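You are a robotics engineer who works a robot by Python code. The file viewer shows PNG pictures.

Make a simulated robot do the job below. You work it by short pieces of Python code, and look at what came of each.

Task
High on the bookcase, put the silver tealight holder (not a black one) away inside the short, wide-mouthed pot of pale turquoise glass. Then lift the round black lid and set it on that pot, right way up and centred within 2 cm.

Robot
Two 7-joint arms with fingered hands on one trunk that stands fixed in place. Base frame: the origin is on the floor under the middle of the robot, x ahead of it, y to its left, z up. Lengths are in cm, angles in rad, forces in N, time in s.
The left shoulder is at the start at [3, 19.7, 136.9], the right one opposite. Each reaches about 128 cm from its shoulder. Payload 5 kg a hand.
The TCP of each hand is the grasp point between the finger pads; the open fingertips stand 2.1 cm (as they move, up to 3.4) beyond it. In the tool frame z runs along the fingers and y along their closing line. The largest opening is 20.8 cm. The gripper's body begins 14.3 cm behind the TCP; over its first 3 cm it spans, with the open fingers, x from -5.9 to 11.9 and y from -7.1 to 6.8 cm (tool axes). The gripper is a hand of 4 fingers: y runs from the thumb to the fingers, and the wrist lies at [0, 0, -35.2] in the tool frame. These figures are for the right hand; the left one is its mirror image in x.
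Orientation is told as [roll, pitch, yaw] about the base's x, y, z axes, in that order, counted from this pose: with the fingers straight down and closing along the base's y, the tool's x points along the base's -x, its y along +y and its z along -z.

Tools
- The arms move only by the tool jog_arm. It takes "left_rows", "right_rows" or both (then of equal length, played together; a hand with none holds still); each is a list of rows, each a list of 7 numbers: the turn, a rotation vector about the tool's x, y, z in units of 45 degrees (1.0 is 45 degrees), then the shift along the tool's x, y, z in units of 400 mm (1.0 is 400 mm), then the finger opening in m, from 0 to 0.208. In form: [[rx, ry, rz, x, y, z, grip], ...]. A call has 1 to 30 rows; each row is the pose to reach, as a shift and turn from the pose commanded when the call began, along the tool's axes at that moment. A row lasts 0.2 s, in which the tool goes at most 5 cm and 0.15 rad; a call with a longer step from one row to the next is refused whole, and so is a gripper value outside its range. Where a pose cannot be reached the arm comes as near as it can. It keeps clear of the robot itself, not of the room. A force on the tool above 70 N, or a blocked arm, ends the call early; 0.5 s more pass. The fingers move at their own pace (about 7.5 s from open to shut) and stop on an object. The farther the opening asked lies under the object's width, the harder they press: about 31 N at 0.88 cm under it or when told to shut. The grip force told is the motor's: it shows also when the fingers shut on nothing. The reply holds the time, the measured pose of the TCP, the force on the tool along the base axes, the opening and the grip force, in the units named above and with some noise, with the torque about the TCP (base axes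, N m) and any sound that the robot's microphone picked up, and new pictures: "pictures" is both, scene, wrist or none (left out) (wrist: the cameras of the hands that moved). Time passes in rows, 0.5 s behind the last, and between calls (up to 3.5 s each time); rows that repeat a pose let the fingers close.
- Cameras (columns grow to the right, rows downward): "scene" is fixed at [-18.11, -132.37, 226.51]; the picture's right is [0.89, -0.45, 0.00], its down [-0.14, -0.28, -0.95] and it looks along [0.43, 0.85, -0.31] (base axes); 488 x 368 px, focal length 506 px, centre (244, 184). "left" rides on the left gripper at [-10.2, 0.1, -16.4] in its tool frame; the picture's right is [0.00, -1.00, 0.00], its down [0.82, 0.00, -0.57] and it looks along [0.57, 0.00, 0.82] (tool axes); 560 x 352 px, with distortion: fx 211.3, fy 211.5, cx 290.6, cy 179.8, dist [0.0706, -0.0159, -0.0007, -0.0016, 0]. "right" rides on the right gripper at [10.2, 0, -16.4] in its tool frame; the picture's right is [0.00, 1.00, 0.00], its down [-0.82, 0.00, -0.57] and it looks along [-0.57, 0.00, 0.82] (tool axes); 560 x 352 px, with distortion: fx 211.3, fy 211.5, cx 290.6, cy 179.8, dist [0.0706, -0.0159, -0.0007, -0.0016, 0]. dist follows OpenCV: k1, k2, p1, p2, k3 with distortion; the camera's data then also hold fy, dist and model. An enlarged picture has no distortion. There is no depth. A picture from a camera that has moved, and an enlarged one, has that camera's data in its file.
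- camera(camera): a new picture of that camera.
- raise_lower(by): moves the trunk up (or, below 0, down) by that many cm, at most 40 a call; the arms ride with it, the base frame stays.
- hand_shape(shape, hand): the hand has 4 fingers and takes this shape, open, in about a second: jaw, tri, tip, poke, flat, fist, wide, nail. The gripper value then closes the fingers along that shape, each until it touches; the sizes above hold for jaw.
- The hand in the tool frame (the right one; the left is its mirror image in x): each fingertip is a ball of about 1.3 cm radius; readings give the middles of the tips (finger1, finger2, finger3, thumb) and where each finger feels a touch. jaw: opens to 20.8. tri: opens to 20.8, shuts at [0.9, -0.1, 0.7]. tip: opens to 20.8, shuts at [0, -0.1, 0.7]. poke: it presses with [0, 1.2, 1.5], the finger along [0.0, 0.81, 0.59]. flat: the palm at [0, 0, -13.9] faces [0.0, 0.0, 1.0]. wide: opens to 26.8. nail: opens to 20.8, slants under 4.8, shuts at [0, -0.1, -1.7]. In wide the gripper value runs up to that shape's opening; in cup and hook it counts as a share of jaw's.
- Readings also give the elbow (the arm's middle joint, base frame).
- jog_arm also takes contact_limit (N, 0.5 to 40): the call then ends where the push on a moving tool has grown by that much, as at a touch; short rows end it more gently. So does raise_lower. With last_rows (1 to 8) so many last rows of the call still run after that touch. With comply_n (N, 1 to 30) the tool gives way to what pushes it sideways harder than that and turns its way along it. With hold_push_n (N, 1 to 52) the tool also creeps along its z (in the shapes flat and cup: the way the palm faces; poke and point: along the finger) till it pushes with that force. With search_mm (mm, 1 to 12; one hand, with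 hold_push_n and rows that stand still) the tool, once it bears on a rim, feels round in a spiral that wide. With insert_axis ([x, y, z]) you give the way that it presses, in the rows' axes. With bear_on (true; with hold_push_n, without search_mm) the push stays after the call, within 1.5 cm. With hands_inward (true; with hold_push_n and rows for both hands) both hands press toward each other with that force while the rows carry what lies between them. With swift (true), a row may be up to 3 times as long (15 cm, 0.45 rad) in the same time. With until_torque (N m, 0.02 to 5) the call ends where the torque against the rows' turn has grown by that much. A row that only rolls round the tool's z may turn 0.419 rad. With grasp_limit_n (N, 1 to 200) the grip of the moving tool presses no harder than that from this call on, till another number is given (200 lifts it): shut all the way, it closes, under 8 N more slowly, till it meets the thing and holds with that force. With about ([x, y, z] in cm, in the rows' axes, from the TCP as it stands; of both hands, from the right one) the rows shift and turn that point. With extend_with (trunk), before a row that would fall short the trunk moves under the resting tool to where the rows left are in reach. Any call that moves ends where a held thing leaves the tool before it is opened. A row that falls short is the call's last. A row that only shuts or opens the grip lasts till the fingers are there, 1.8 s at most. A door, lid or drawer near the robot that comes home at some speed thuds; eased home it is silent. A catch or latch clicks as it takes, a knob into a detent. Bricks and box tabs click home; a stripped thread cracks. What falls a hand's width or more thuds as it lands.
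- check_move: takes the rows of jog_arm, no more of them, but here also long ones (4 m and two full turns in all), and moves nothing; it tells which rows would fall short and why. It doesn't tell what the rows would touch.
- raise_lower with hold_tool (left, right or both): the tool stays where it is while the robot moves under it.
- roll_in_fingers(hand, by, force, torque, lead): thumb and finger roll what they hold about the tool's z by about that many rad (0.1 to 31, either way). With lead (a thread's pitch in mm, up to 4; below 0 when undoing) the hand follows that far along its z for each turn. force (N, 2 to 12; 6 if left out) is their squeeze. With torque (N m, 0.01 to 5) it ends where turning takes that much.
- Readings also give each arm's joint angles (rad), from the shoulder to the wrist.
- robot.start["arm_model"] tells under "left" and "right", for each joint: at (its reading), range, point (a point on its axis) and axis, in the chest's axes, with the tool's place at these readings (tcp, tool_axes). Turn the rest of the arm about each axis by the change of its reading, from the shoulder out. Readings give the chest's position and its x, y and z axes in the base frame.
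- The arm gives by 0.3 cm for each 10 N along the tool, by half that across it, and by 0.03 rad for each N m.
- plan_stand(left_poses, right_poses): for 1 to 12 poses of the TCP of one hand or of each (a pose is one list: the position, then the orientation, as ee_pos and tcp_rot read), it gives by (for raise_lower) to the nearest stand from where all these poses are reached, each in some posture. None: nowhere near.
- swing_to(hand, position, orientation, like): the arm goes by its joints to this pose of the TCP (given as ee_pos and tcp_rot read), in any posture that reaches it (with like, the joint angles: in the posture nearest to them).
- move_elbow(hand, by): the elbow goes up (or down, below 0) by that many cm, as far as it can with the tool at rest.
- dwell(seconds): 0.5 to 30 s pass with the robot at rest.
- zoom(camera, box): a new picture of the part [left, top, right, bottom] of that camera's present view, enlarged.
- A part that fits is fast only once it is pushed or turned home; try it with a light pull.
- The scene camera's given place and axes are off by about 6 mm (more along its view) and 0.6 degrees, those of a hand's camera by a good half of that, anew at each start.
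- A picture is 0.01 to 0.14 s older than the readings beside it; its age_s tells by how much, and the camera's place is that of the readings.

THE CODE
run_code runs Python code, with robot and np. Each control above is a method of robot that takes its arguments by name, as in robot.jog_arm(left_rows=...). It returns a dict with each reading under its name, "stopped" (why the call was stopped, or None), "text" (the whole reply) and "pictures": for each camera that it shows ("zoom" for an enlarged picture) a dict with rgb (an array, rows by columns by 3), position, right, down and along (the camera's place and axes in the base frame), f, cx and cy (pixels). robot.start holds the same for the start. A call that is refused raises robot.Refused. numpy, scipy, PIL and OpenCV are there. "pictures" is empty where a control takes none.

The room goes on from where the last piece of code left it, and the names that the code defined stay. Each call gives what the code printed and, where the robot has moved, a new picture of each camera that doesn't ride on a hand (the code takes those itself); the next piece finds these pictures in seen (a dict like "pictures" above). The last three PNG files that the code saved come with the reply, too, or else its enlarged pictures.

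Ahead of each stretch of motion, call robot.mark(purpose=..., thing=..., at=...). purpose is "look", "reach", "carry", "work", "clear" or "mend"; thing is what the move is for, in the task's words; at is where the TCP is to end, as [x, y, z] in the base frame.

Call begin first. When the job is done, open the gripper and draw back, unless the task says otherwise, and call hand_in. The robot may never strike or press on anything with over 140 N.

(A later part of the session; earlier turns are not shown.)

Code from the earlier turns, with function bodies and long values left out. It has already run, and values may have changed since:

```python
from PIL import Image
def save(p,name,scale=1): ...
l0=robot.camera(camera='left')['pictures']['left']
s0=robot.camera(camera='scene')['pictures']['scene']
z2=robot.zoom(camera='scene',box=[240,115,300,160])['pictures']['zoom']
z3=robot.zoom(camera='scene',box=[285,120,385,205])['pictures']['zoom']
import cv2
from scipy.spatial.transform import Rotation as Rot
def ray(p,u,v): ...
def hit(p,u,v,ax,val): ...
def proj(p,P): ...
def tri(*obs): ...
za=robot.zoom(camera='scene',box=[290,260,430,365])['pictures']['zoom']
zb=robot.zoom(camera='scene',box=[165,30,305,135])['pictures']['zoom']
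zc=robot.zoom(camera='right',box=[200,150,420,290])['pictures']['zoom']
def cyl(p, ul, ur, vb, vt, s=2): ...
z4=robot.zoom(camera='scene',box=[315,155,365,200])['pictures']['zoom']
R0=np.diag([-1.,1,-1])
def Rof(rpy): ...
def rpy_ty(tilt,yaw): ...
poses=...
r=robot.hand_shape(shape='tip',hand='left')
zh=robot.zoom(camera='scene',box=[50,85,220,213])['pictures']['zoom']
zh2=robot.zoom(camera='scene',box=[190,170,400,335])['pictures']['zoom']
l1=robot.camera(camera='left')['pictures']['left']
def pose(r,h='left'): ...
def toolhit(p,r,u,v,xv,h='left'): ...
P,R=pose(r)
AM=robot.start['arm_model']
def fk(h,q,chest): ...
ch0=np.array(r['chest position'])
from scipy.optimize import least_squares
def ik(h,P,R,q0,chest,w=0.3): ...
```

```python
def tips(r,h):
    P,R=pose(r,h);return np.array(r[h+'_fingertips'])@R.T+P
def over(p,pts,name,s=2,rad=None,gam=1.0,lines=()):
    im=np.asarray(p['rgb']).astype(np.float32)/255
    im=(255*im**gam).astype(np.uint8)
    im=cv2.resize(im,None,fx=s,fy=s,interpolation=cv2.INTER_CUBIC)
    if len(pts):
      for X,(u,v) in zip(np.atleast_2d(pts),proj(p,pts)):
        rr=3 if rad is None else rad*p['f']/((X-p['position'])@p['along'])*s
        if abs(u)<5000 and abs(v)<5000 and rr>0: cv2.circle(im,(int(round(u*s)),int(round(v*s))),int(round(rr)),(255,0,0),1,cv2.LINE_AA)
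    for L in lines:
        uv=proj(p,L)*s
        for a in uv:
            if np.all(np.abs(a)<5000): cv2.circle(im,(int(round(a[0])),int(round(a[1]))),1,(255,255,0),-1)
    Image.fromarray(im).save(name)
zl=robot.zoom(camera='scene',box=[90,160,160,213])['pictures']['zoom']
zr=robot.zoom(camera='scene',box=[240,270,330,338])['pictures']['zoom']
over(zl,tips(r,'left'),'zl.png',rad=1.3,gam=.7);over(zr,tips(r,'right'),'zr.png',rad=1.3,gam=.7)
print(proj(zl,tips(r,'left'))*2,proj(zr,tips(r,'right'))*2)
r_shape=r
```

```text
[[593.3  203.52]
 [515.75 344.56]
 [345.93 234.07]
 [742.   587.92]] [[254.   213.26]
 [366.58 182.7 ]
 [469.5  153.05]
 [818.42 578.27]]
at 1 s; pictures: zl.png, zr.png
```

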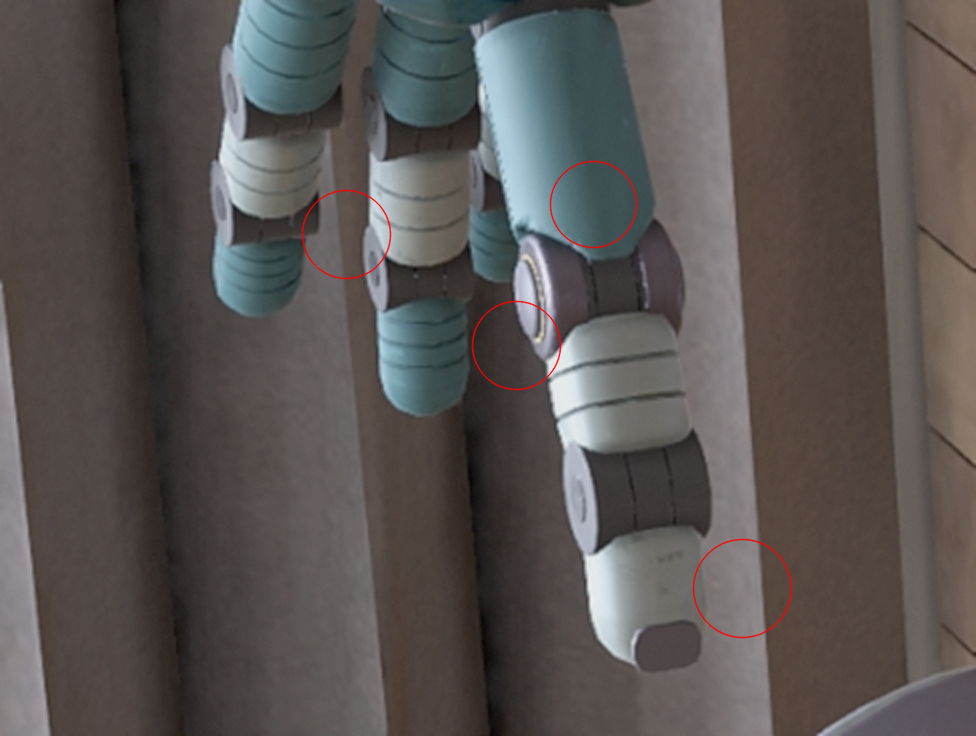

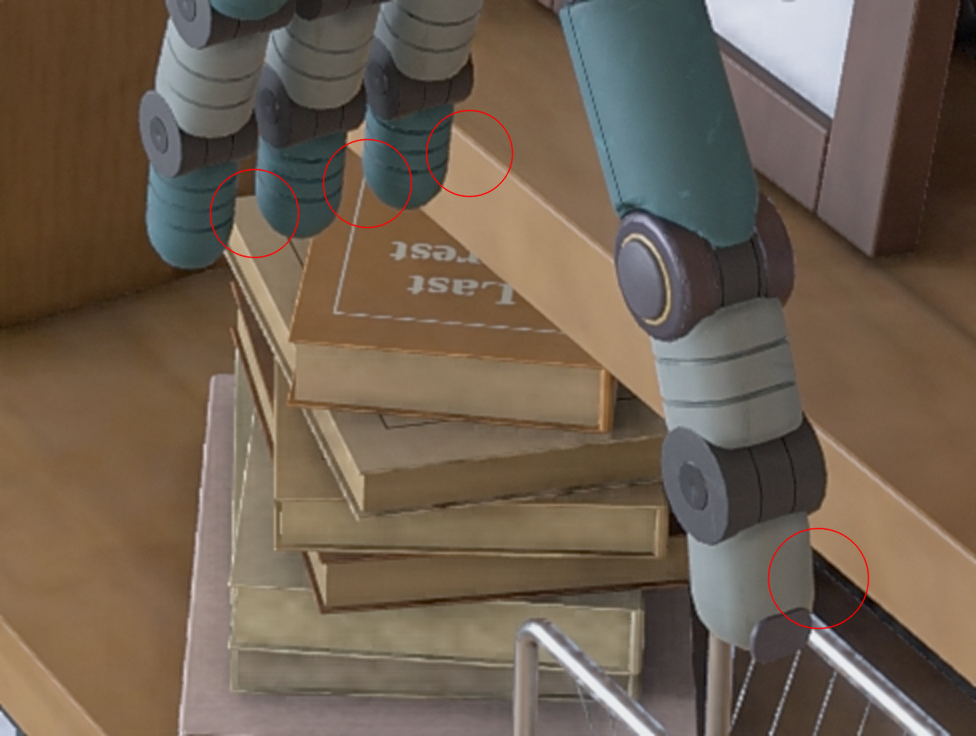

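```python
def corr(p,x):
    q=dict(p);Rr=Rot.from_rotvec(x[:3]).as_matrix()
    for k in('right','down','along'): q[k]=Rr@np.array(p[k])
    q['position']=np.array(p['position'])+x[3:6];return q
tl,tr=tips(r_shape,'left'),tips(r_shape,'right')
obsS=[(zl,tl[1],423,372),(zl,tl[2],257,273),(zl,tl[3],645,612),(zr,tr[0],190,225),(zr,tr[1],299,194),(zr,tr[2],406,166),(zr,tr[3],752,592)]
edgeS=[(z3,250,595),(z3,530,735),(z2,0,660),(z2,150,733),(z4,0,572),(z4,290,735),(zb,92,663)]
def f(x):
    e=[]
    for p,X,u,v in obsS:
        o,d=ray(corr(p,x),u/2,v/2);e+=list((np.eye(3)-np.outer(d,d))@(X-o)/0.2)
    for p,u,v in edgeS: e.append((hit(corr(p,x),u/2,v/2,0,x[6])[2]-x[7])/0.1)
    for a,b in [((187,240),(372,597)),((301,239),(315,545))]:
        X,d=tri((zc,a[0]/2,a[1]/2),(corr(za,x),b[0]/2,b[1]/2));e+=[(X[0]-x[6])/0.4,d[0]/0.3]
    return np.r_[e,x[:3]/0.008,x[3:6]/0.6]
s=least_squares(f,np.r_[np.zeros(6),69,175.5],diff_step=None,x_scale=[.01]*3+[1]*5);xs=s.x;print(np.degrees(xs[:3]),xs[3:],s.fun)
C=lambda p:corr(p,xs)
XF,ZS=xs[6:8]
print('left divider top',hit(C(zb),331/2,206/2,0,XF),hit(C(zb),361/2,210/2,0,XF))
print('right div bottom',hit(C(s0),1030/3,617/3,0,XF),hit(C(s0),1060/3,630/3,0,XF))
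print('right div top',hit(C(s0),1056/3,241/3,0,XF),hit(C(s0),1085/3,246/3,0,XF))
print('lid',cyl(C(z2),218,568,592,418))
print('holder',cyl(C(z2),543,712,463,224))
print('bottle',cyl(C(z3),260,536,503,45))
print('pot',cyl(C(z4),338,765,590,190))
print('back',hit(C(z2),720/2,375/2,2,ZS),hit(C(z3),570/2,345/2,2,ZS))
```

```text
[ 0.11  0.1  -0.63] [  0.53  -0.2    0.34  70.19 175.78] [ 0.28 -0.08 -0.05 -0.2   0.52  1.54  0.73 -0.4  -0.56 -0.34 -0.11 -0.45  0.13 -0.33 -0.38 -0.32  0.15 -0.08  0.01  0.13  0.17  0.8   0.34  0.1   0.43  0.99
 -2.69  0.02  0.03  0.03  0.01  0.17  0.24  0.21 -1.37  0.89 -0.33  0.57]
left divider top [ 70.19  63.98 211.15] [ 70.19  59.71 211.19]
right div bottom [ 70.19 -25.47 176.09] [ 70.19 -29.88 176.27]
right div top [ 70.19 -25.81 211.47] [ 70.19 -29.69 211.43]
lid (array([ 81.91,  40.69, 175.78]), np.float64(8.75), np.float64(4.45))
holder (array([ 94.26,  49.76, 175.78]), np.float64(4.49), np.float64(6.45))
bottle (array([ 81.82,  -0.61, 175.78]), np.float64(10.77), np.float64(18.08))
pot (array([ 79.04, -14.5 , 175.78]), np.float64(8.15), np.float64(7.92))
back [101.98  57.53 175.78] [102.4   14.84 175.78]
at 1 s; pictures: none, as the robot has not moved
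```

```python
W=dict(XF=70.2,ZS=175.8,ZC=211.3,YL=59.7,YR=-25.6,XB=102.,lid=np.array([81.9,40.7]),hold=np.array([94.3,49.8]),bot=np.array([81.8,-0.6]),pot=np.array([79.0,-14.5]))
print('black',hit(C(z3),395/2,190/2,2,ZS+6.45),hit(C(z3),462/2,228/2,2,ZS+6.45))
def knuckle(b,d,L1,L2,sg):
    b=np.array(b);d=np.array(d);v=d-b;L=np.linalg.norm(v);a=(L1**2-L2**2+L*L)/(2*L);h=np.sqrt(max(L1**2-a*a,0));v=v/L
    return b+a*v+sg*h*np.array([v[1],-v[0]])
def hand(w):
    S=[]
    def chain(n,x,pts,rs):
        for i in range(len(pts)-1):
            for t in np.linspace(0,1,6):
                p=np.array(pts[i])*(1-t)+np.array(pts[i+1])*t;S.append((n,x,p[0],p[1],rs[i]*(1-t)+rs[i+1]*t))
    for n,x in(('up',-3.7),('low',3.7)): chain(n,x,[(4.55,-14.05),(10.7,-8.4),(13.65,-4.5),(16.2,-1.8)],[2.5,1.9,1.7,1.3])
    d=(w/2+1.3,-2.5);chain('mid',0,[(4.55,-14.05),knuckle((4.55,-14.05),d,8.3,5.1,1),d,(w/2+1.3,.8)],[2.3,1.9,1.7,1.3])
    d=(-w/2-1.5,-2.4);chain('th',0,[(-4.3,-13.5),knuckle((-4.3,-13.5),d,7.7,5.6,-1),d,(-w/2-1.5,.6)],[2.5,2.2,1.9,1.5])
    for x in(-3.5,0,3.5):
        for y in(-4.6,0,4.3):
            for z in(-16.5,-19.5):S.append(('body',x,y,z,2.8))
    for y in(-1,1):S.append(('cam',-10.7,y,-17.5,2.0))
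    for z in(-25,-30,-35.2):S.append(('wrist',0,0,z,4.8))
    return [s[0] for s in S],np.array([s[1:4] for s in S]),np.array([s[4] for s in S])
def sdbox(X,lo,hi):
    q=np.maximum(np.array(lo)-X,X-np.array(hi));return np.linalg.norm(np.maximum(q,0),axis=1)+np.minimum(q.max(1),0)
def sdrev(X,c,prof):
    rr=np.linalg.norm(X[:,:2]-c,axis=1);h=X[:,2]-W['ZS'];Q=np.stack([rr,h],1);pr=np.array(prof+[(0,prof[-1][1])],float);d=np.full(len(X),1e9)
    for a,b in zip(pr[:-1],pr[1:]):
        t=np.clip((Q-a)@(b-a)/((b-a)@(b-a)),0,1);d=np.minimum(d,np.linalg.norm(Q-a-t[:,None]*(b-a),axis=1))
    ins=(h<pr[-1,1])&(rr<np.interp(h,pr[:-1,1],pr[:-1,0]));return np.where(ins,-d,d)
PROF=dict(bot=[(3,0),(5.4,4.2),(5.0,7.8),(1.9,13.2),(1.5,17),(1.85,18.1)],lid=[(4.4,0),(4.4,1.4),(2.15,3.0),(2.25,4.6)],pot=[(4.1,0),(4.1,8)],hold=[(2.25,0),(2.25,6.45)])
def clear(P,R,w,skip=(),n=4):
    N,X,rad=hand(w);X=X@R.T+P
    D=dict(shelf=sdbox(X,[W['XF'],-200,W['ZS']-5],[110,200,W['ZS']]),ceil=sdbox(X,[W['XF'],-200,W['ZC']],[110,200,W['ZC']+5]),
      L=sdbox(X,[W['XF'],W['YL'],170],[110,W['YL']+4,215]),Rd=sdbox(X,[W['XF'],W['YR']-4,170],[110,W['YR'],215]),back=W['XB']-X[:,0])
    for k in PROF:
        if k not in skip:D[k]=sdrev(X,W[k],PROF[k])
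    out=sorted((round(float((d-rad).min()),1),k,N[int((d-rad).argmin())]) for k,d in D.items())
    return out[:n]
def gp(c,h,tilt,yaw):
    R=Rof(rpy_ty(tilt,yaw));return np.r_[c,W['ZS']+h]-R[:,2]*0.7,R
for t in(25,30,35):
    for y in(60,65,70,75):print('pick',t,y,clear(*gp(W['hold'],5.6,t,y),6.5,skip=['hold']))
for t in(25,30,35):
    for y in(0,5,10,15,20):print('put',t,y,clear(*gp(W['pot'],9.6,t,y),5.3,skip=['pot'],n=3),clear(*gp(W['pot'],14.8,t,y),4.5,n=2))
```

```text
black [ 96.71  20.48 182.23] [ 95.04  13.42 182.23]
pick 25 60 [(0.4, 'lid', 'low'), (1.1, 'L', 'up'), (1.8, 'back', 'th'), (2.0, 'shelf', 'low')]
pick 25 65 [(0.2, 'lid', 'low'), (1.0, 'back', 'th'), (2.0, 'shelf', 'low'), (2.4, 'L', 'up')]
pick 25 70 [(-0.0, 'lid', 'low'), (0.2, 'back', 'th'), (2.0, 'shelf', 'low'), (3.7, 'L', 'up')]
pick 25 75 [(-0.6, 'back', 'th'), (-0.4, 'lid', 'low'), (2.0, 'shelf', 'low'), (5.1, 'L', 'up')]
pick 30 60 [(0.8, 'L', 'up'), (1.5, 'lid', 'low'), (1.7, 'back', 'th'), (2.3, 'shelf', 'low')]
pick 30 65 [(0.9, 'back', 'th'), (1.1, 'lid', 'low'), (2.0, 'L', 'up'), (2.3, 'shelf', 'low')]
pick 30 70 [(0.1, 'back', 'th'), (0.9, 'lid', 'low'), (2.3, 'shelf', 'low'), (3.4, 'L', 'up')]
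pick 30 75 [(-0.7, 'back', 'th'), (0.4, 'lid', 'low'), (2.3, 'shelf', 'low'), (4.7, 'L', 'up')]
pick 35 60 [(0.4, 'L', 'up'), (1.5, 'back', 'th'), (2.5, 'lid', 'low'), (2.7, 'shelf', 'low')]
pick 35 65 [(0.7, 'back', 'th'), (1.7, 'L', 'up'), (2.1, 'lid', 'low'), (2.7, 'shelf', 'low')]
pick 35 70 [(-0.1, 'back', 'th'), (1.7, 'lid', 'low'), (2.7, 'shelf', 'low'), (3.0, 'L', 'up')]
pick 35 75 [(-0.8, 'back', 'th'), (1.1, 'lid', 'low'), (2.7, 'shelf', 'low'), (4.3, 'L', 'up')]
put 25 0 [(0.6, 'bot', 'low'), (1.1, 'Rd', 'th'), (6.0, 'shelf', 'low')] [(1.3, 'bot', 'up'), (1.4, 'Rd', 'th')]
put 25 5 [(0.5, 'Rd', 'th'), (1.9, 'bot', 'low'), (6.0, 'shelf', 'low')] [(0.8, 'Rd', 'th'), (2.4, 'bot', 'up')]
put 25 10 [(0.1, 'Rd', 'th'), (3.1, 'bot', 'low'), (6.0, 'shelf', 'low')] [(0.3, 'Rd', 'th'), (2.3, 'ceil', 'cam')]
put 25 15 [(-0.4, 'Rd', 'th'), (4.2, 'bot', 'up'), (6.0, 'shelf', 'low')] [(-0.1, 'Rd', 'th'), (2.2, 'ceil', 'cam')]
put 25 20 [(-0.7, 'Rd', 'th'), (4.9, 'bot', 'mid'), (6.0, 'shelf', 'low')] [(-0.4, 'Rd', 'th'), (1.9, 'ceil', 'cam')]
put 30 0 [(0.8, 'bot', 'up'), (1.1, 'Rd', 'th'), (5.7, 'ceil', 'cam')] [(0.8, 'ceil', 'cam'), (1.0, 'bot', 'up')]
put 30 5 [(0.6, 'Rd', 'th'), (1.8, 'bot', 'up'), (5.7, 'ceil', 'cam')] [(0.8, 'Rd', 'th'), (0.8, 'ceil', 'cam')]
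put 30 10 [(0.1, 'Rd', 'th'), (2.9, 'bot', 'up'), (5.6, 'ceil', 'cam')] [(0.4, 'Rd', 'th'), (0.7, 'ceil', 'cam')]
put 30 15 [(-0.3, 'Rd', 'th'), (4.0, 'bot', 'up'), (5.6, 'ceil', 'cam')] [(-0.0, 'Rd', 'th'), (0.5, 'ceil', 'cam')]
put 30 20 [(-0.6, 'Rd', 'th'), (4.9, 'bot', 'mid'), (5.6, 'ceil', 'cam')] [(-0.3, 'Rd', 'th'), (0.4, 'ceil', 'cam')]
put 35 0 [(0.4, 'bot', 'up'), (1.1, 'Rd', 'th'), (4.7, 'ceil', 'cam')] [(-0.5, 'ceil', 'cam'), (0.8, 'bot', 'up')]
put 35 5 [(0.6, 'Rd', 'th'), (1.6, 'bot', 'up'), (4.7, 'ceil', 'cam')] [(-0.5, 'ceil', 'cam'), (0.9, 'Rd', 'th')]
put 35 10 [(0.2, 'Rd', 'th'), (2.6, 'bot', 'up'), (4.7, 'ceil', 'cam')] [(-0.5, 'ceil', 'cam'), (0.4, 'Rd', 'th')]
put 35 15 [(-0.2, 'Rd', 'th'), (3.7, 'bot', 'up'), (4.7, 'ceil', 'cam')] [(-0.5, 'ceil', 'cam'), (0.1, 'Rd', 'th')]
put 35 20 [(-0.5, 'Rd', 'th'), (4.7, 'ceil', 'cam'), (4.8, 'bot', 'up')] [(-0.5, 'ceil', 'cam'), (-0.2, 'Rd', 'th')]
at 1 s; pictures: none, as the robot has not moved
```

```python
from scipy.spatial.transform import Slerp
from scipy.ndimage import gaussian_filter1d
def path(way,n=None,vmax=4.0,wmax=0.12,smooth=0.06,ease=True):
    # way: list of (P,R); returns evenly timed, eased, corner-rounded poses
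    Ps=np.array([w[0] for w in way]);Rs=Rot.from_matrix([w[1] for w in way])
    seg=[max(np.linalg.norm(Ps[i+1]-Ps[i])/vmax,(Rs[i].inv()*Rs[i+1]).magnitude()/wmax,1e-3) for i in range(len(way)-1)]
    s=np.r_[0,np.cumsum(seg)];T=s[-1];s/=T;M=401;u=np.linspace(0,1,M)
    X=np.stack([np.interp(u,s,Ps[:,k]) for k in range(3)],1)
    V=(Rs[0].inv()*Slerp(s,Rs)(u)).as_rotvec();Y=np.c_[X,V]
    if len(way)>2 and smooth>0:
        Z=np.r_[2*Y[0]-Y[:0:-1],Y,2*Y[-1]-Y[-2::-1]];Y=gaussian_filter1d(Z,smooth*M,axis=0)[M-1:2*M-1]
    if n is None:n=int(np.ceil(T*(1.25 if ease else 1)))
    t=np.arange(1,n+1)/n
    if ease:
        a=0.2;t=np.where(t<a,t*t/(2*a),np.where(t>1-a,1-a-(1-t)**2/(2*a),t-a/2))/(1-a)
    Yi=np.stack([np.interp(t,u,Y[:,k]) for k in range(6)],1)
    return [(y[:3],(Rs[0]*Rot.from_rotvec(y[3:])).as_matrix()) for y in Yi]
def rows(cur,poses,g):
    P0,Rr=cur;g=np.broadcast_to(g,len(poses))
    return [[float(v) for v in np.r_[Rot.from_matrix(Rr.T@R).as_rotvec()/(np.pi/4),Rr.T@(P-P0)/40,gi/100]] for (P,R),gi in zip(poses,g)]
def show(r,h='left'):
    print('stopped',r['stopped'],'t',r['t'])
    for k in('ee_pos','tcp_rot','force','moment','grip_width','gripper_force','fingertips','joint angles','elbow'):print(' ',k,r.get(h+'_'+k))
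    for k in r:
        if k not in robot.start:print(' ',k,r[k])
    print('  chest',r.get('chest position'))
up=np.array([0,0,25.]);PL,RL=pose(r_shape);PR,RR=pose(r_shape,'right')
A=(np.array([64.,38,190]),Rof(rpy_ty(30,35)))
q=np.array(r_shape['left_joint angles'])
for i,(P,R) in enumerate(path([(PL+up,RL),A])+path([A,gp(W['hold'],5.6,30,63)])):
    q,e=ik('left',P,R,q,ch0+up);pts=fk('left',q,ch0+up)[2]
    if i%2:print(P,q,round(e,2),'elbow',pts[3],'wrist',pts[5],clear(P,R,7,n=1))
q=np.array(r_shape['right_joint angles'])
PK=(np.array([38.,-46,140]),RR)
for i,(P,R) in enumerate(path([(PR+up,RR),PK])):
    q,e=ik('right',P,R,q,ch0+up);pts=fk('right',q,ch0+up)[2]
print(P,q,round(e,2),'elbow',pts[3],'wrist',pts[5],proj(C(s0),pts[[3,5]]))
```

```text
[ 30.79  51.69 187.94] [ 1.1  -0.41  0.4   1.5  -0.08  1.71  0.87] 0.0 elbow [ -2.59  21.86 209.47] wrist [ 28.22  50.77 223.06] [(28.4, 'ceil', 'cam')]
[ 37.45  48.94 188.36] [ 1.1  -0.49  0.45  1.6   0.02  1.51  1.03] 0.0 elbow [ -4.04  18.24 209.3 ] wrist [ 28.58  45.38 222.25] [(25.0, 'ceil', 'cam')]
[ 44.35  46.1  188.78] [ 1.12 -0.57  0.53  1.71  0.09  1.26  1.19] 0.0 elbow [ -5.12  14.1  208.81] wrist [ 29.64  39.28 220.05] [(21.7, 'ceil', 'cam')]
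[ 51.24  43.26 189.21] [ 1.17 -0.66  0.65  1.82  0.15  0.99  1.35] 0.0 elbow [ -5.05   9.48 208.03] wrist [ 31.71  32.8  216.59] [(18.5, 'ceil', 'cam')]
[ 58.14  40.42 189.64] [ 1.28 -0.76  0.8   1.92  0.22  0.72  1.52] 0.0 elbow [ -2.98   3.92 206.74] wrist [ 35.05  26.15 212.08] [(14.6, 'shelf', 'th')]
[ 63.34  38.27 189.96] [ 1.39 -0.86  0.93  1.96  0.29  0.53  1.65] 0.0 elbow [  0.29  -1.16 204.93] wrist [ 38.51  21.14 208.14] [(12.4, 'ceil', 'cam')]
[ 64.78  38.29 189.79] [ 1.44 -0.87  0.97  1.95  0.31  0.5   1.68] 0.0 elbow [  1.92  -2.08 204.54] wrist [ 40.02  20.48 207.4 ] [(11.3, 'ceil', 'cam')]
[ 70.48  40.43 188.22] [ 1.67 -0.91  1.11  1.84  0.34  0.51  1.77] 0.0 elbow [ 10.22  -3.54 203.13] wrist [ 47.48  20.4  205.83] [(6.2, 'ceil', 'cam')]
[ 77.31  42.99 186.34] [ 1.92 -0.99  1.23  1.67  0.38  0.57  1.89] 0.0 elbow [ 20.1   -4.23 199.66] wrist [ 56.67  20.53 203.96] [(4.1, 'lid', 'th')]
[ 84.13  45.55 184.47] [ 2.15 -1.09  1.3   1.44  0.42  0.68  2.04] 0.0 elbow [ 29.45  -2.96 194.74] wrist [ 66.11  20.94 202.08] [(3.0, 'L', 'up')]
[ 90.92  48.1  182.6 ] [ 2.25 -0.98  1.57  1.32 -0.08  0.66  2.49] 3.17 elbow [ 31.26   2.55 196.53] wrist [ 71.56  20.99 198.81] [(0.2, 'hold', 'th')]
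[ 94.02  49.26 181.75] [ 2.25 -1.    1.57  1.35 -0.11  0.61  2.56] 6.4 elbow [ 31.65   1.79 195.82] wrist [ 71.77  20.7  196.89] [(1.1, 'back', 'th')]
[ 38. -46. 140.] [ 0.48  0.01 -0.05  2.29 -0.46  0.72 -1.76] 0.0 elbow [  6.97 -38.13 205.91] wrist [ 38.   -46.07 175.21] [[129.99 134.44]
 [285.9  261.4 ]]
at 1 s; pictures: none, as the robot has not moved
```

```python
def sols(h,P,R,chest,N=60,seed=0):
    rg=np.random.default_rng(seed);lo,hi=np.array(AM[h]['range']).T;out=[]
    for _ in range(N):
        q,e=ik(h,P,R,rg.uniform(lo,hi),chest,w=0.01)
        if e<0.1:out.append((q,fk(h,q,chest)[2][3]))
    return sorted(out,key=lambda s:s[0][0])
for nm,(P,R) in dict(pick=gp(W['hold'],5.6,30,63),put=gp(W['pot'],10,30,5)).items():
    print(nm)
    for q,e in sols('left',P,R,ch0+up,50):
        if q[5]>0:print(q,e)
```

```text
pick
[-0.63  1.15 -1.69  0.94  0.27  0.94  2.37] [ 40.38   5.82 188.41]
[-0.58  1.32 -2.05  0.94  0.75  1.03  2.17] [ 43.39   4.06 182.32]
[-0.55  0.84 -0.99  0.94 -0.61  1.    2.77] [ 36.58  14.71 195.69]
[-0.52  1.4  -2.25  0.94  0.99  1.12  2.09] [ 45.08   4.34 178.82]
[-0.51  1.42 -2.29  0.94  1.04  1.14  2.07] [ 45.43   4.51 178.1 ]
[-0.2   0.69 -0.14  0.94 -1.28  1.25  2.97] [ 36.08  25.68 196.06]
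[0.13 1.51 2.57 0.94 2.51 1.81 2.21] [ 50.37  25.48 166.67]
[ 0.15  0.75  0.64  0.94 -1.79  1.51  2.98] [ 38.09  33.68 191.45]
[0.24 1.41 2.26 0.94 2.86 1.89 2.36] [ 49.12  30.88 168.92]
[ 0.26  0.83  0.94  0.94 -2.    1.62  2.94] [ 39.52  36.03 188.36]
[ 0.33  0.93  1.22  0.94 -2.24  1.72  2.88] [ 41.29  37.55 184.62]
[ 0.34  0.95  1.28  0.94 -2.3   1.75  2.86] [ 41.77  37.77 183.61]
put
[-1.62  0.88 -1.37  1.55 -0.02  0.55  2.21] [  5.35  -5.05 202.81]
[-1.55  1.44 -2.    1.55  1.19  0.91  1.43] [  7.91 -21.75 185.33]
[-1.52  1.5  -2.06  1.55  1.27  0.97  1.41] [  9.02 -22.68 183.31]
[-1.45  0.62 -0.93  1.55 -0.73  0.66  2.71] [  9.93   5.32 207.05]
[-1.41  0.59 -0.86  1.55 -0.8   0.69  2.75] [ 10.74   6.6  207.31]
[-0.73  0.46  0.14  1.55 -1.34  1.03  3.  ] [ 21.09  17.97 206.23]
[-0.67  0.46  0.22  1.55 -1.37  1.06  3.  ] [ 21.89  18.59 205.91]
[-0.11  0.73  1.15  1.55 -1.79  1.49  3.  ] [ 35.38  24.76 196.86]
[-0.02  0.98  1.5   1.55 -2.07  1.76  2.9 ] [ 42.72  24.06 188.36]
[ 1.53 -0.84  1.82  1.55 -0.13  0.55  2.28] [  5.75  -3.71 203.58]
[ 1.53 -0.84  1.82  1.55 -0.13  0.55  2.29] [  5.77  -3.63 203.62]
[ 1.56 -1.36  1.24  1.55  1.06  0.82  1.49] [  6.44 -19.94 188.51]
[ 1.6  -1.47  1.12  1.55  1.23  0.94  1.42] [  8.37 -22.17 184.47]
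[ 1.6  -1.47  1.12  1.55  1.23  0.94  1.42] [  8.37 -22.17 184.47]
at 1 s; pictures: none, as the robot has not moved
```

```python
q0=np.array(r_shape['left_joint angles'])
for A in [(np.array([62.,38,191]),Rof(rpy_ty(30,35)))]:
  for seed in ([-0.3,0.4,-0.2,1.9,1.7,-1.2,-0.2],[0.1,0.4,0.4,1.9,1.4,-1.5,-0.2],[-0.9,0.5,-1,1.9,-0.9,0.8,2.6]):
    qa,e=ik('left',*A,seed,ch0+up,w=.05);print('A',qa,e,fk('left',qa,ch0+up)[2][3])
    for t in np.linspace(0,1,7)[1:]:
        P,R,pts=fk('left',q0+(qa-q0)*t,ch0+up);print('   ',P,R[:,2],pts[3],clear(P,R,20,n=1))
    q=qa
    for nm,(P,R) in [('pick',gp(W['hold'],5.6,30,63)),('out',gp(np.array([66,25]),12,30,25)),('pre',gp(np.array([64,-14]),15,30,5)),('put',gp(W['pot'],10,30,5)),('lid',gp(W['lid'],4,30,15))]:
        q,e=ik('left',P,R,q,ch0+up,w=.05);print('  ',nm,q,round(e,2),fk('left',q,ch0+up)[2][3])
```

```text
A [-0.47 -0.23 -0.03  1.98  1.82 -1.14 -0.25] 5.7835205090265406e-05 [ -3.11  39.14 205.36]
    [ 49.69  47.6  191.23] [ 0.55 -0.08 -0.83] [ -4.78  25.82 208.83] [(12.5, 'L', 'up')]
    [ 64.4   40.17 202.87] [ 0.89 -0.18 -0.43] [ -6.34  29.   208.03] [(0.2, 'ceil', 'up')]
    [ 70.77  37.75 213.75] [ 0.99 -0.11 -0.05] [ -6.8   32.19 207.18] [(-2.2, 'ceil', 'mid')]
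    [ 72.41  40.01 215.41] [0.99 0.13 0.07] [ -6.28  35.1  206.4 ] [(-2.5, 'ceil', 'th')]
    [ 70.43  41.25 205.99] [ 0.92  0.37 -0.14] [ -4.97  37.48 205.77] [(1.2, 'ceil', 'th')]
    [ 62.  38. 191.] [ 0.71  0.5  -0.5 ] [ -3.11  39.14 205.36] [(13.4, 'shelf', 'th')]
   pick [-0.2   0.69 -0.14  0.94  1.86 -1.25 -0.17] 0.0 [ 36.08  25.67 196.06]
   out [-0.46 -0.13  0.11  2.01  1.82 -1.07 -0.17] 0.0 [  1.04  36.67 206.74]
   pre [-0.78  0.27  0.31  1.72  1.85 -1.24 -0.09] 0.0 [ 13.9   23.33 208.43]
   put [-0.66  0.46  0.24  1.55  1.77 -1.06 -0.14] 0.0 [ 22.1   18.74 205.82]
   lid [-0.19  0.03 -0.19  1.86  1.87 -0.41 -0.51] 0.0 [  8.52  35.94 206.7 ]
A [-0.08 -0.24  0.28  1.98  1.89 -1.04 -0.28] 0.00013995671339777065 [ -4.68  35.52 206.56]
    [ 49.69  47.07 190.7 ] [ 0.53 -0.08 -0.84] [ -4.01  25.12 209.04] [(12.4, 'L', 'up')]
    [ 64.67  39.25 201.57] [ 0.87 -0.18 -0.46] [ -5.26  27.41 208.52] [(1.0, 'ceil', 'up')]
    [ 71.38  36.39 212.24] [ 0.99 -0.11 -0.09] [ -5.9   29.72 207.97] [(-3.5, 'ceil', 'mid')]
    [ 72.9   38.6  214.49] [0.99 0.12 0.04] [ -5.97  31.92 207.43] [(-3.7, 'ceil', 'th')]
    [ 70.53  40.52 205.86] [ 0.92  0.37 -0.14] [ -5.53  33.88 206.95] [(1.6, 'ceil', 'th')]
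    [ 62.  38. 191.] [ 0.71  0.5  -0.5 ] [ -4.68  35.52 206.56] [(13.4, 'shelf', 'th')]
   pick [-0.1   0.69  0.07  0.94  1.72 -1.31 -0.16] 0.0 [ 36.4   27.99 195.27]
   out [-0.32 -0.13  0.23  2.01  1.84 -1.05 -0.17] 0.0 [  0.62  36.02 206.96]
   pre [-0.69  0.28  0.42  1.72  1.83 -1.27 -0.09] 0.0 [ 14.95  23.81 208.13]
   put [-0.58  0.47  0.35  1.55  1.73 -1.1  -0.13] 0.0 [ 23.32  19.62 205.29]
   lid [-0.1   0.03 -0.09  1.86  1.87 -0.41 -0.51] 0.0 [  8.52  36.05 206.66]
A [-0.98 -0.26 -0.43  1.98 -1.41  1.27  2.93] 0.00014348688609002673 [ -0.43  43.71 203.34]
    [ 28.47  55.17 185.9 ] [-0.02  0.13 -0.99] [ -5.95  26.55 208.53] [(29.2, 'L', 'cam')]
    [ 31.9   57.15 184.28] [ 0.01  0.27 -0.96] [ -8.    30.88 207.25] [(26.4, 'L', 'cam')]
    [ 37.95  57.61 183.68] [ 0.1   0.41 -0.9 ] [ -8.19  35.33 205.88] [(22.8, 'L', 'cam')]
    [ 45.99  55.24 184.54] [ 0.26  0.53 -0.81] [ -6.7   39.25 204.66] [(16.7, 'shelf', 'th')]
    [ 54.67  48.9  187.03] [ 0.48  0.56 -0.67] [ -3.94  42.15 203.77] [(10.3, 'shelf', 'th')]
    [ 62.  38. 191.] [ 0.71  0.5  -0.5 ] [ -0.43  43.71 203.34] [(13.4, 'shelf', 'th')]
   pick [-0.32  0.71 -0.38  0.94 -1.12  1.17  2.94] 0.0 [ 35.9   22.78 196.6 ]
   out [-0.61 -0.13 -0.04  2.01 -1.33  1.09  2.98] 0.0 [  1.53  37.39 206.49]
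   pre [-1.23  0.27 -0.23  1.72 -1.17  1.12  3.  ] 0.0 [  9.48  20.9  209.37]
   put [-1.03  0.46 -0.27  1.55 -1.17  0.9   2.94] 0.0 [ 16.93  14.24 207.4 ]
   lid [-0.63  0.03 -0.64  1.86 -1.25  0.4   2.62] 0.0 [  8.52  35.34 206.91]
at 1 s; pictures: none, as the robot has not moved
```

```python
for nm,u,v in [('top L',188,186),('top R',335,207),('bot R',310,476),('bot near',272,477),('mast',180,800)]:
    print(nm,[hit(C(s0),u/3,v/3,1,y) for y in(-15,0,15)])
def swing_eval(q0,qa,chest):
    Pa=fk('left',qa,chest)[0];P0=fk('left',q0,chest)[0];dev=0;mx=0;L=0;Pp=P0;my=0;N,X,rad=hand(20.8);zmin=999
    for t in np.linspace(0,1,16):
        P,R,_=fk('left',q0+(qa-q0)*t,chest);s_=np.clip((P-P0)@(Pa-P0)/((Pa-P0)@(Pa-P0)),0,1)
        dev=max(dev,np.linalg.norm(P-P0-s_*(Pa-P0)));Y=X@R.T+P;mx=max(mx,(Y[:,0]+rad).max());my=max(my,Y[:,1].max());L+=np.linalg.norm(P-Pp);Pp=P
    return round(dev,1),round(mx,1),round(my,1),round(L/np.linalg.norm(Pa-P0),2)
qh,e=ik('left',PL,RL,q0,ch0+up,w=.05);print(qh,e,fk('left',qh,ch0+up)[2][3])
res=[]
for x in(52,58):
 for y in(38,50):
  for z in(184,192):
   for yaw in(15,35):
    for tilt in (20,30):
      for seed in([-0.3,0.0,-0.2,1.9,1.7,-1.2,-0.2],[0.1,0.0,0.4,1.9,1.4,-1.5,-0.2],[-0.3,0,0.5,1.9,1,-1.5,0]):
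        qa,e=ik('left',np.array([x,y,z]),Rof(rpy_ty(tilt,yaw)),seed,ch0+up,w=.05)
        if e<.1 and qa[5]<0:
            for nm,qs in(('ride',q0),('hold',qh)):res.append((swing_eval(qs,qa,ch0+up),nm,x,y,z,yaw,tilt,tuple(qa.round(2))))
for k in sorted(res,key=lambda k:k[0][0])[:25]:print([float(v) for v in k[0]],k[1:7],np.array(k[7]))
```

```text
top L [array([ -0.51, -15.  , 218.16]), array([  1.67,   0.  , 217.05]), array([  3.85,  15.  , 215.94])]
top R [array([  9.91, -15.  , 216.21]), array([ 13.42,   0.  , 214.85]), array([ 16.92,  15.  , 213.5 ])]
bot R [array([  6.23, -15.  , 195.66]), array([  9.27,   0.  , 191.68]), array([ 12.31,  15.  , 187.7 ])]
bot near [array([  3.33, -15.  , 195.95]), array([  6.  ,   0.  , 192.01]), array([  8.67,  15.  , 188.07])]
mast [array([ -6.32, -15.  , 170.38]), array([ -4.88,   0.  , 163.17]), array([ -3.45,  15.  , 155.97])]
[ 1.11 -0.39  0.32  2.05 -0.13  1.21  0.81] 0.00010727813075530116 [ -2.39  22.69 209.45]
[7.1, 65.0, 69.0, 1.42] ('hold', 58, 38, 184, 15, 20) [-0.18 -0.53 -0.04  2.38  1.54 -0.5  -0.2 ]
[7.4, 63.7, 69.0, 1.53] ('hold', 58, 50, 184, 15, 20) [-0.23 -0.56 -0.34  2.27  1.65 -0.34 -0.54]
[7.6, 65.1, 69.0, 1.49] ('hold', 58, 38, 184, 15, 20) [-0.4  -0.54 -0.17  2.38  1.51 -0.62 -0.21]
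[8.4, 65.1, 69.0, 1.52] ('hold', 58, 38, 184, 15, 20) [-0.49 -0.55 -0.23  2.38  1.5  -0.67 -0.22]
[8.6, 69.6, 69.0, 1.61] ('hold', 58, 50, 184, 35, 20) [-0.2  -0.42 -0.11  2.3   1.41 -0.79  0.02]
[9.1, 69.5, 69.0, 1.57] ('hold', 58, 50, 184, 35, 20) [-0.01 -0.42  0.03  2.3   1.43 -0.71  0.03]
[9.4, 69.6, 69.0, 1.66] ('hold', 58, 50, 184, 35, 20) [-0.38 -0.43 -0.23  2.3   1.39 -0.87 -0.  ]
[9.5, 66.5, 69.0, 1.54] ('hold', 58, 38, 192, 15, 20) [-0.32 -0.53 -0.05  2.21  1.81 -0.65 -0.49]
[9.7, 63.6, 69.0, 1.65] ('hold', 58, 50, 184, 15, 20) [-0.47 -0.62 -0.46  2.27  1.58 -0.49 -0.52]
[10.3, 63.5, 69.0, 1.68] ('hold', 58, 50, 184, 15, 20) [-0.51 -0.63 -0.48  2.27  1.56 -0.52 -0.52]
[10.4, 66.4, 69.0, 1.61] ('hold', 58, 38, 192, 15, 20) [-0.54 -0.55 -0.17  2.21  1.72 -0.77 -0.46]
[10.5, 62.3, 69.0, 1.78] ('hold', 52, 38, 184, 15, 20) [-0.32 -0.69 -0.08  2.45  1.66 -0.62 -0.35]
[10.5, 72.2, 69.0, 1.64] ('hold', 58, 38, 184, 35, 20) [-0.06 -0.34  0.28  2.33  1.53 -0.96  0.14]
[10.5, 66.3, 69.0, 1.61] ('hold', 58, 38, 192, 15, 20) [-0.57 -0.55 -0.19  2.21  1.72 -0.78 -0.45]
[10.8, 70.4, 69.0, 1.69] ('hold', 58, 50, 192, 35, 20) [-0.39 -0.44 -0.16  2.14  1.57 -0.93 -0.22]
[10.9, 72.3, 69.0, 1.66] ('hold', 58, 38, 184, 35, 20) [-0.25 -0.33  0.13  2.33  1.51 -1.03  0.14]
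[10.9, 70.4, 69.0, 1.67] ('hold', 58, 50, 192, 35, 20) [-0.31 -0.43 -0.11  2.14  1.59 -0.89 -0.22]
[11.0, 64.5, 69.0, 1.72] ('hold', 58, 50, 192, 15, 20) [-0.47 -0.6  -0.36  2.11  1.86 -0.59 -0.78]
[11.2, 65.4, 69.0, 1.89] ('hold', 52, 50, 184, 35, 20) [-0.09 -0.56 -0.02  2.38  1.49 -0.75 -0.07]
[11.3, 70.5, 69.0, 1.62] ('hold', 58, 50, 192, 35, 20) [-0.07 -0.43  0.05  2.14  1.65 -0.78 -0.23]
[11.4, 72.4, 69.0, 1.68] ('hold', 58, 38, 184, 35, 20) [-0.45 -0.32 -0.03  2.33  1.49 -1.1   0.13]
[11.8, 71.2, 69.0, 1.82] ('hold', 58, 50, 184, 35, 30) [-0.05 -0.39  0.    2.15  1.81 -0.77 -0.34]
[12.3, 65.5, 69.0, 1.99] ('hold', 52, 50, 184, 35, 20) [-0.3  -0.57 -0.14  2.38  1.47 -0.87 -0.08]
[12.3, 73.2, 69.0, 1.68] ('hold', 58, 38, 192, 35, 20) [-0.31 -0.35  0.14  2.17  1.64 -1.09 -0.07]
[12.3, 64.1, 69.0, 1.79] ('hold', 58, 50, 192, 15, 20) [-0.59 -0.63 -0.41  2.11  1.79 -0.67 -0.74]
at 1 s; pictures: none, as the robot has not moved
```

```python
A=(np.array([57.,42,188]),Rof(rpy_ty(22,15)))
robot.mark(purpose='reach',thing='silver tealight holder',at=[94,49.3,181.7])
r=robot.raise_lower(by=25,hold_tool='both');show(r);show(r,'right')
ch=np.array(r['chest position'])
qa,e=ik('left',*A,[-0.2,-0.5,-0.1,2.3,1.6,-0.55,-0.3],ch,w=.05)
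print(qa,e,swing_eval(np.array(r['left_joint angles']),qa,ch))
```

```text
stopped None t 5.1
  ee_pos [28.03, 52.74, 162.73]
  tcp_rot [-0.001, 0.001, -0.001]
  force [-1.0, 0.5, 0.7]
  moment [0.0, 0.01, 0.01]
  grip_width 20.79
  gripper_force 0.1
  fingertips [[-3.7, 16.45, -1.92], [0.01, 11.64, 0.83], [3.66, 16.34, -1.9], [-0.04, -11.94, 0.53]]
  joint angles [1.103, -0.401, 0.305, 2.053, -0.129, 1.222, 0.794]
  elbow [-2.79, 22.35, 209.51]
  chest [0.32, 0.08, 161.44]
stopped None t 5.1
  ee_pos [55.74, -19.68, 145.26]
  tcp_rot [0.0, 0.002, 0.0]
  force [-0.8, 1.2, 0.6]
  moment [-0.02, -0.03, -0.01]
  grip_width 20.8
  gripper_force 0.1
  fingertips [[3.75, 11.54, 0.91], [-0.07, 11.54, 0.88], [-3.71, 11.67, 0.88], [-0.08, -11.86, 0.6]]
  joint angles [0.124, 0.293, 0.288, 2.033, -0.534, 0.956, -1.075]
  elbow [20.54, -36.1, 203.23]
  chest [0.32, 0.08, 161.44]
[-0.32 -0.58 -0.16  2.25  1.82 -0.58 -0.57] 0.000135229552033861 (np.float64(9.9), np.float64(65.0), np.float64(68.9), np.float64(1.64))
at 5 s; pictures: scene
```

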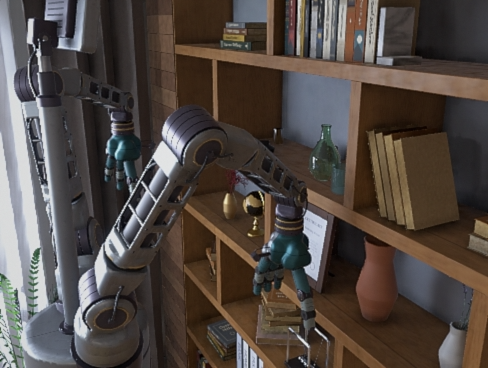

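```python
A=(np.array([56.,41,187]),Rof(rpy_ty(21,15)))
qa,e=ik('left',*A,[-0.15,-0.5,-0.0,2.3,1.6,-0.5,-0.3],ch,w=.05)
print(qa,e,swing_eval(np.array(r['left_joint angles']),qa,ch))
robot.mark(purpose='reach',thing='silver tealight holder',at=A[0].tolist())
r=robot.swing_to(hand='left',position=A[0].tolist(),orientation=[float(v) for v in rpy_ty(21,15)],like=qa.tolist());show(r)
rA=r
lA=robot.camera(camera='left')['pictures']['left']
def circ(c,rad,z,n=60):
    t=np.linspace(0,2*np.pi,n);return np.stack([c[0]+rad*np.cos(t),c[1]+rad*np.sin(t),np.full(n,z)],1)
def seg(a,b,n=60):return np.linspace(a,b,n)
def model():
    Z=W['ZS']
    return [circ(W['hold'],2.25,Z+6.45,30),circ(W['hold'],2.0,Z,30),circ(W['lid'],4.4,Z,40),circ(W['lid'],2.25,Z+4,30),circ(W['pot'],4.1,Z+8),circ(W['pot'],4.1,Z),circ(W['bot'],1.85,Z+18.1,30),circ(W['bot'],5.4,Z+4.2),
      seg([W['XF'],W['YR'],Z],[W['XF'],W['YL'],Z]),seg([W['XB'],W['YR'],Z],[W['XB'],W['YL'],Z]),seg([W['XF'],W['YL'],Z],[W['XB'],W['YL'],Z]),seg([W['XF'],W['YR'],Z],[W['XB'],W['YR'],Z]),seg([W['XF'],W['YL'],Z],[W['XF'],W['YL'],Z+22]),seg([W['XF'],W['YR'],Z],[W['XF'],W['YR'],Z+22])]
over(lA,tips(r,'left'),'lA.png',rad=1.3,lines=model())
```

```text
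[-0.22 -0.6  -0.09  2.3   1.79 -0.53 -0.52] 0.0001216645482918827 (np.float64(8.9), np.float64(64.1), np.float64(68.9), np.float64(1.61))
stopped None t 11.1
  ee_pos [55.9, 41.08, 187.0]
  tcp_rot [0.006, -1.205, 0.251]
  force [-0.6, -0.6, 0.4]
  moment [0.07, 0.03, 0.03]
  grip_width 20.79
  gripper_force 0.0
  fingertips [[-3.7, 16.45, -1.92], [0.01, 11.64, 0.83], [3.66, 16.34, -1.9], [-0.04, -11.94, 0.53]]
  joint angles [-0.215, -0.606, -0.084, 2.309, 1.798, -0.525, -0.525]
  elbow [-20.26, 39.12, 199.27]
  chest [0.28, -0.01, 161.71]
at 11 s; pictures: scene, lA.png
```

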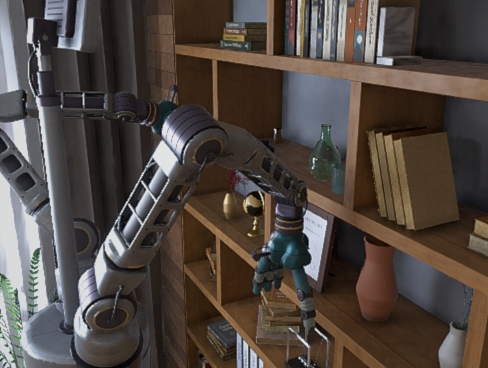

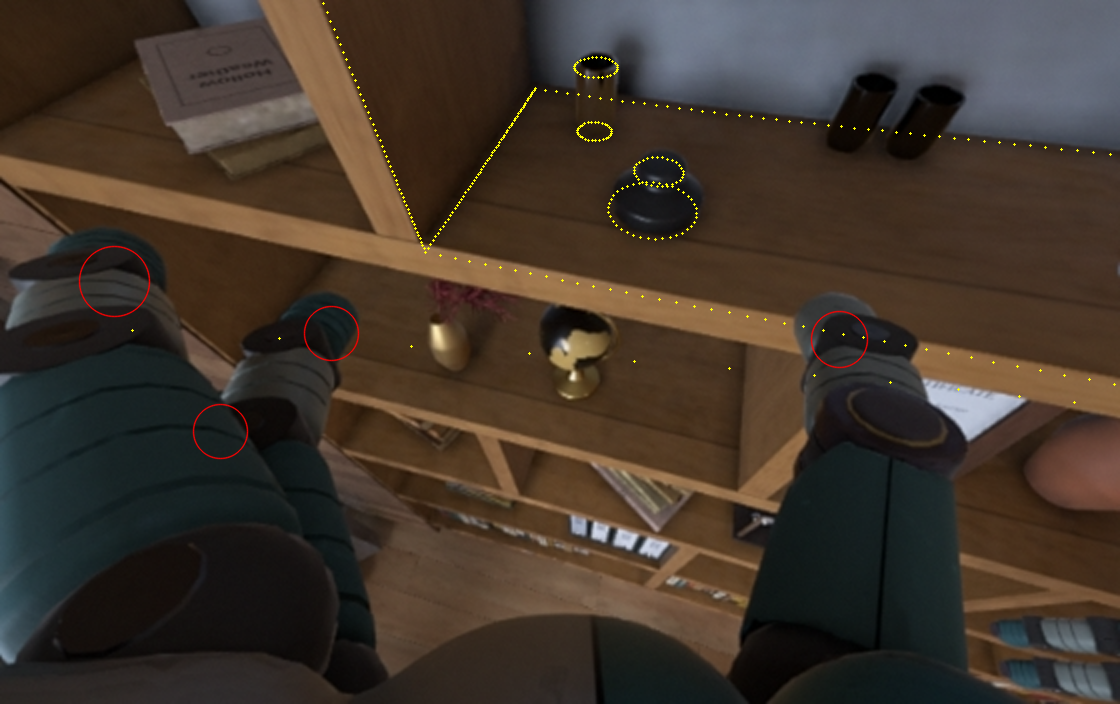

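```python
def Z(cam,box): return robot.zoom(camera=cam,box=[float(b) for b in box])['pictures']['zoom']
a1=Z('left',[240,15,410,122]);over(a1,[],'a1.png',gam=.6)
a2=Z('left',[90,110,240,204]);over(a2,tips(r,'left'),'a2.png',rad=1.3,gam=.6)
a3=Z('left',[350,120,500,214]);over(a3,tips(r,'left'),'a3.png',rad=1.5,gam=.6)
a4=Z('left',[390,20,500,90])
```

```text
at 11 s; pictures: a1.png, a2.png, a3.png
```

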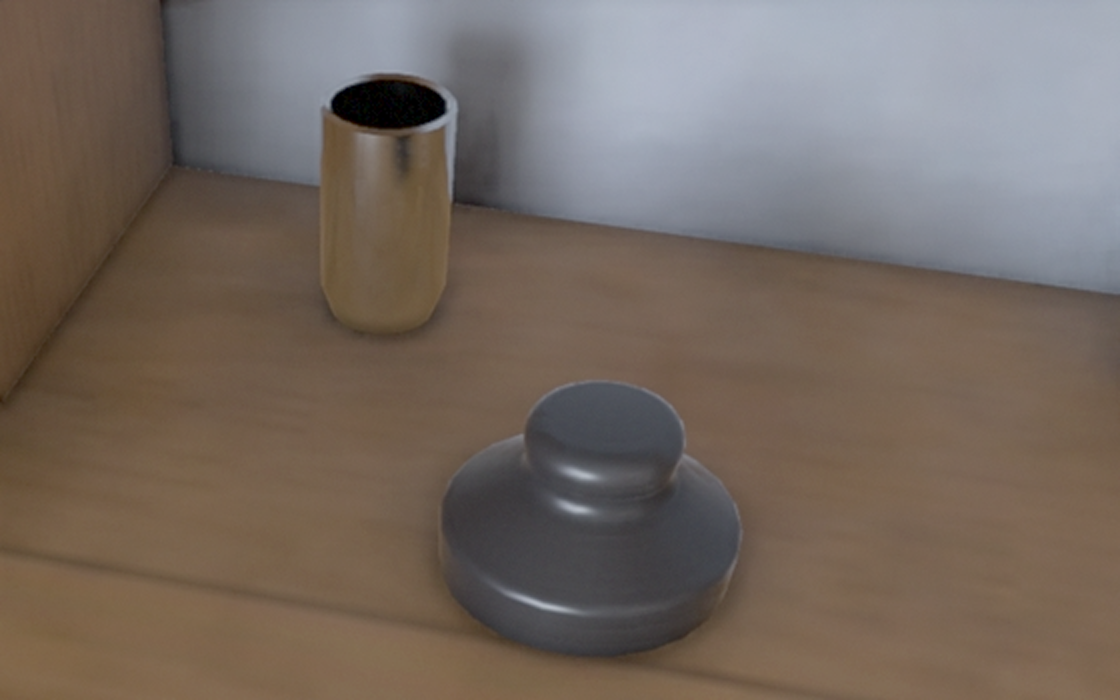

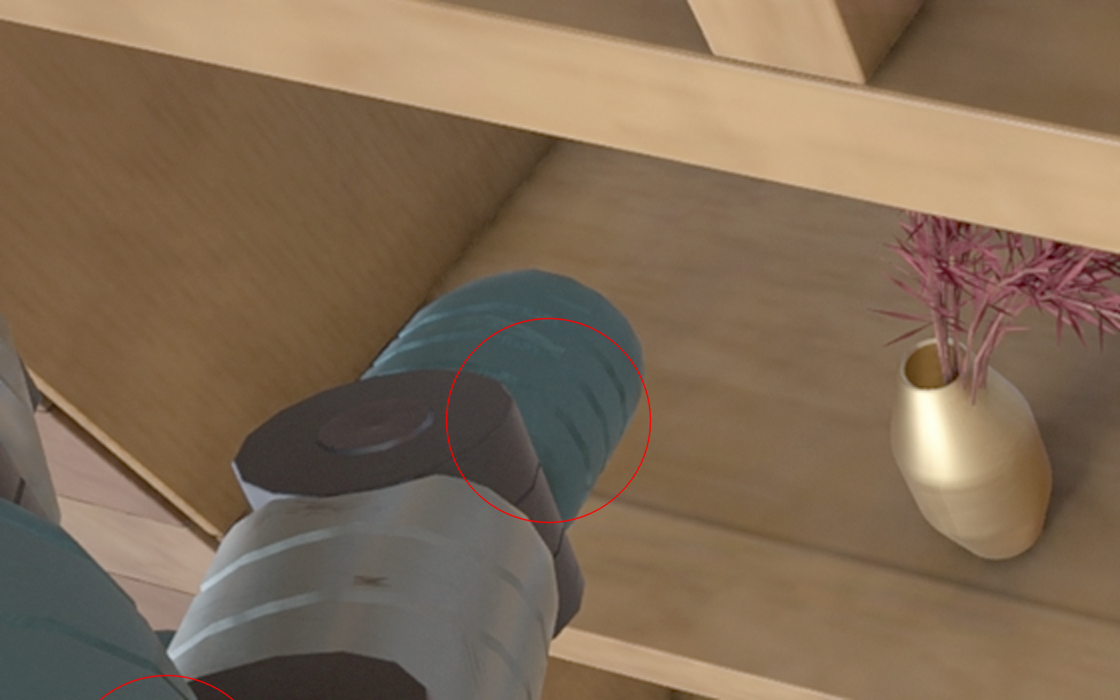

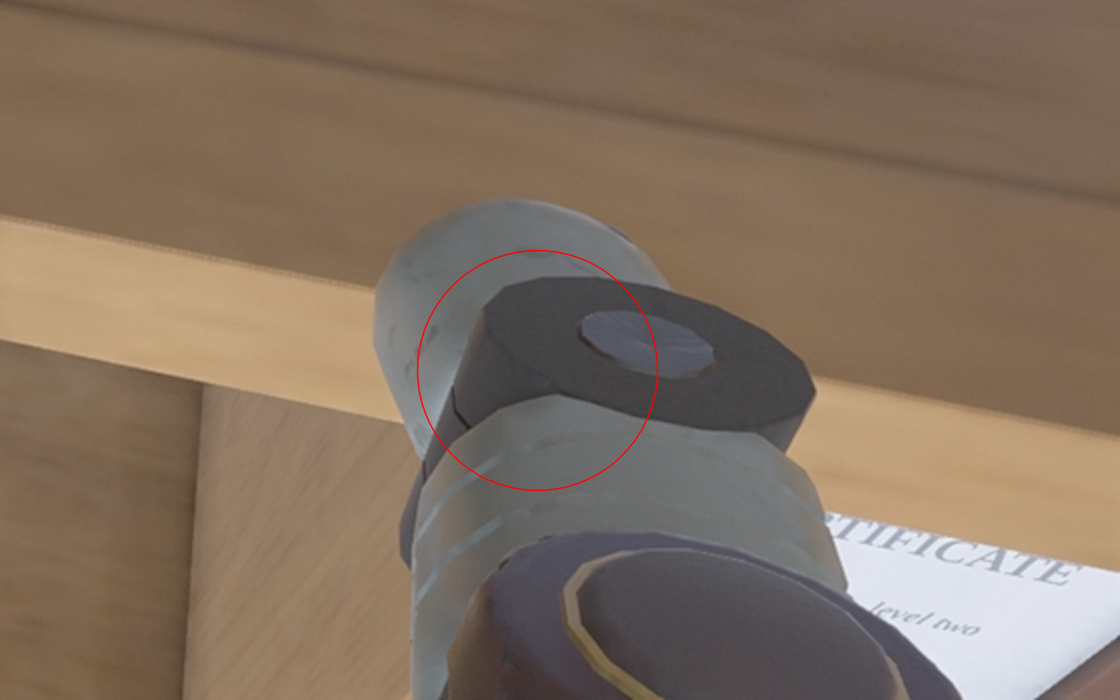

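```python
B=(np.array([74.,42,187.5]),Rof(rpy_ty(30,45)))
cur=pose(r);curR=pose(r,'right')
pl=path([cur,B],n=14);pr=path([curR,(np.array([39.,-39,141]),curR[1])],n=14)
print([clear(P,R,20,n=1) for P,R in pl[-4:]],clear(*B,7))
L=rows(cur,pl,6.6);Rr=rows(curR,pr,20.8)
c=robot.check_move(left_rows=L,right_rows=Rr);print(c['text'])
```

```text
[[(6.5, 'ceil', 'cam')], [(5.1, 'ceil', 'cam')], [(4.5, 'ceil', 'cam')], [(4.3, 'ceil', 'cam')]] [(4.3, 'ceil', 'cam'), (5.6, 'lid', 'th'), (8.3, 'L', 'up'), (9.9, 'shelf', 'th')]
every row is in reach
left fingertips at the last pose, as now bent (base frame): [[62.6, 53.7, 191.6], [66.3, 50.7, 187.1], [60.0, 51.1, 185.2], [82.9, 34.0, 187.2]]
right fingertips at the last pose, as now bent (base frame): [[35.2, -27.4, 140.3], [38.9, -27.4, 140.3], [42.6, -27.4, 140.3], [38.9, -50.9, 140.6]]
at 11 s; pictures: scene
```

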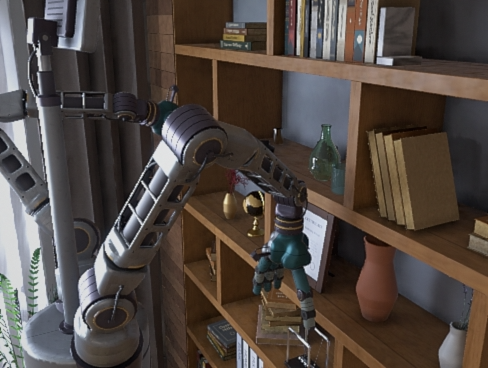

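```python
robot.mark(purpose='reach',thing='silver tealight holder',at=B[0].tolist())
r=robot.jog_arm(left_rows=L,right_rows=Rr,pictures='none');show(r);print(r['right_ee_pos'],r['right_elbow'])
```

```text
stopped None t 14.4
  ee_pos [74.23, 41.82, 187.5]
  tcp_rot [0.0, -1.045, 0.784]
  force [0.4, 0.0, -0.2]
  moment [0.0, -0.01, -0.01]
  grip_width 6.65
  gripper_force 0.1
  fingertips [[-3.66, 16.07, -1.6], [-0.01, 4.49, 0.8], [3.68, 16.13, -1.65], [0.11, -4.9, 0.61]]
  joint angles [-0.129, 0.061, 0.164, 1.749, 1.744, -1.136, -0.106]
  elbow [9.95, 34.42, 207.38]
  left joints allow a turn about the tool's z of [2.793, -2.967]
  right joints allow a turn about the tool's z of [4.538, -1.396]
  chest [0.4, 0.01, 161.66]
[38.92, -39.05, 141.01] [6.1, -37.03, 206.5]
at 14 s; pictures: scene
```

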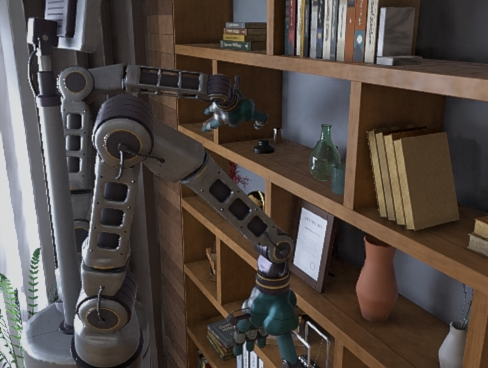

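```python
rr=robot.camera(camera='left');print(rr.keys(),rr['text'])
lB=rr['pictures']['left'];rB=r
over(lB,[],'lB.png',rad=1.3,lines=model(),gam=.7)
sB=Z('scene',[160,50,320,170]);over(C(sB),[],'sB.png',lines=model()[:4],gam=.7)
```

```text
dict_keys(['stopped', 'text', 'taken', 'pictures']) taken
at 14 s; pictures: lB.png, sB.png
```

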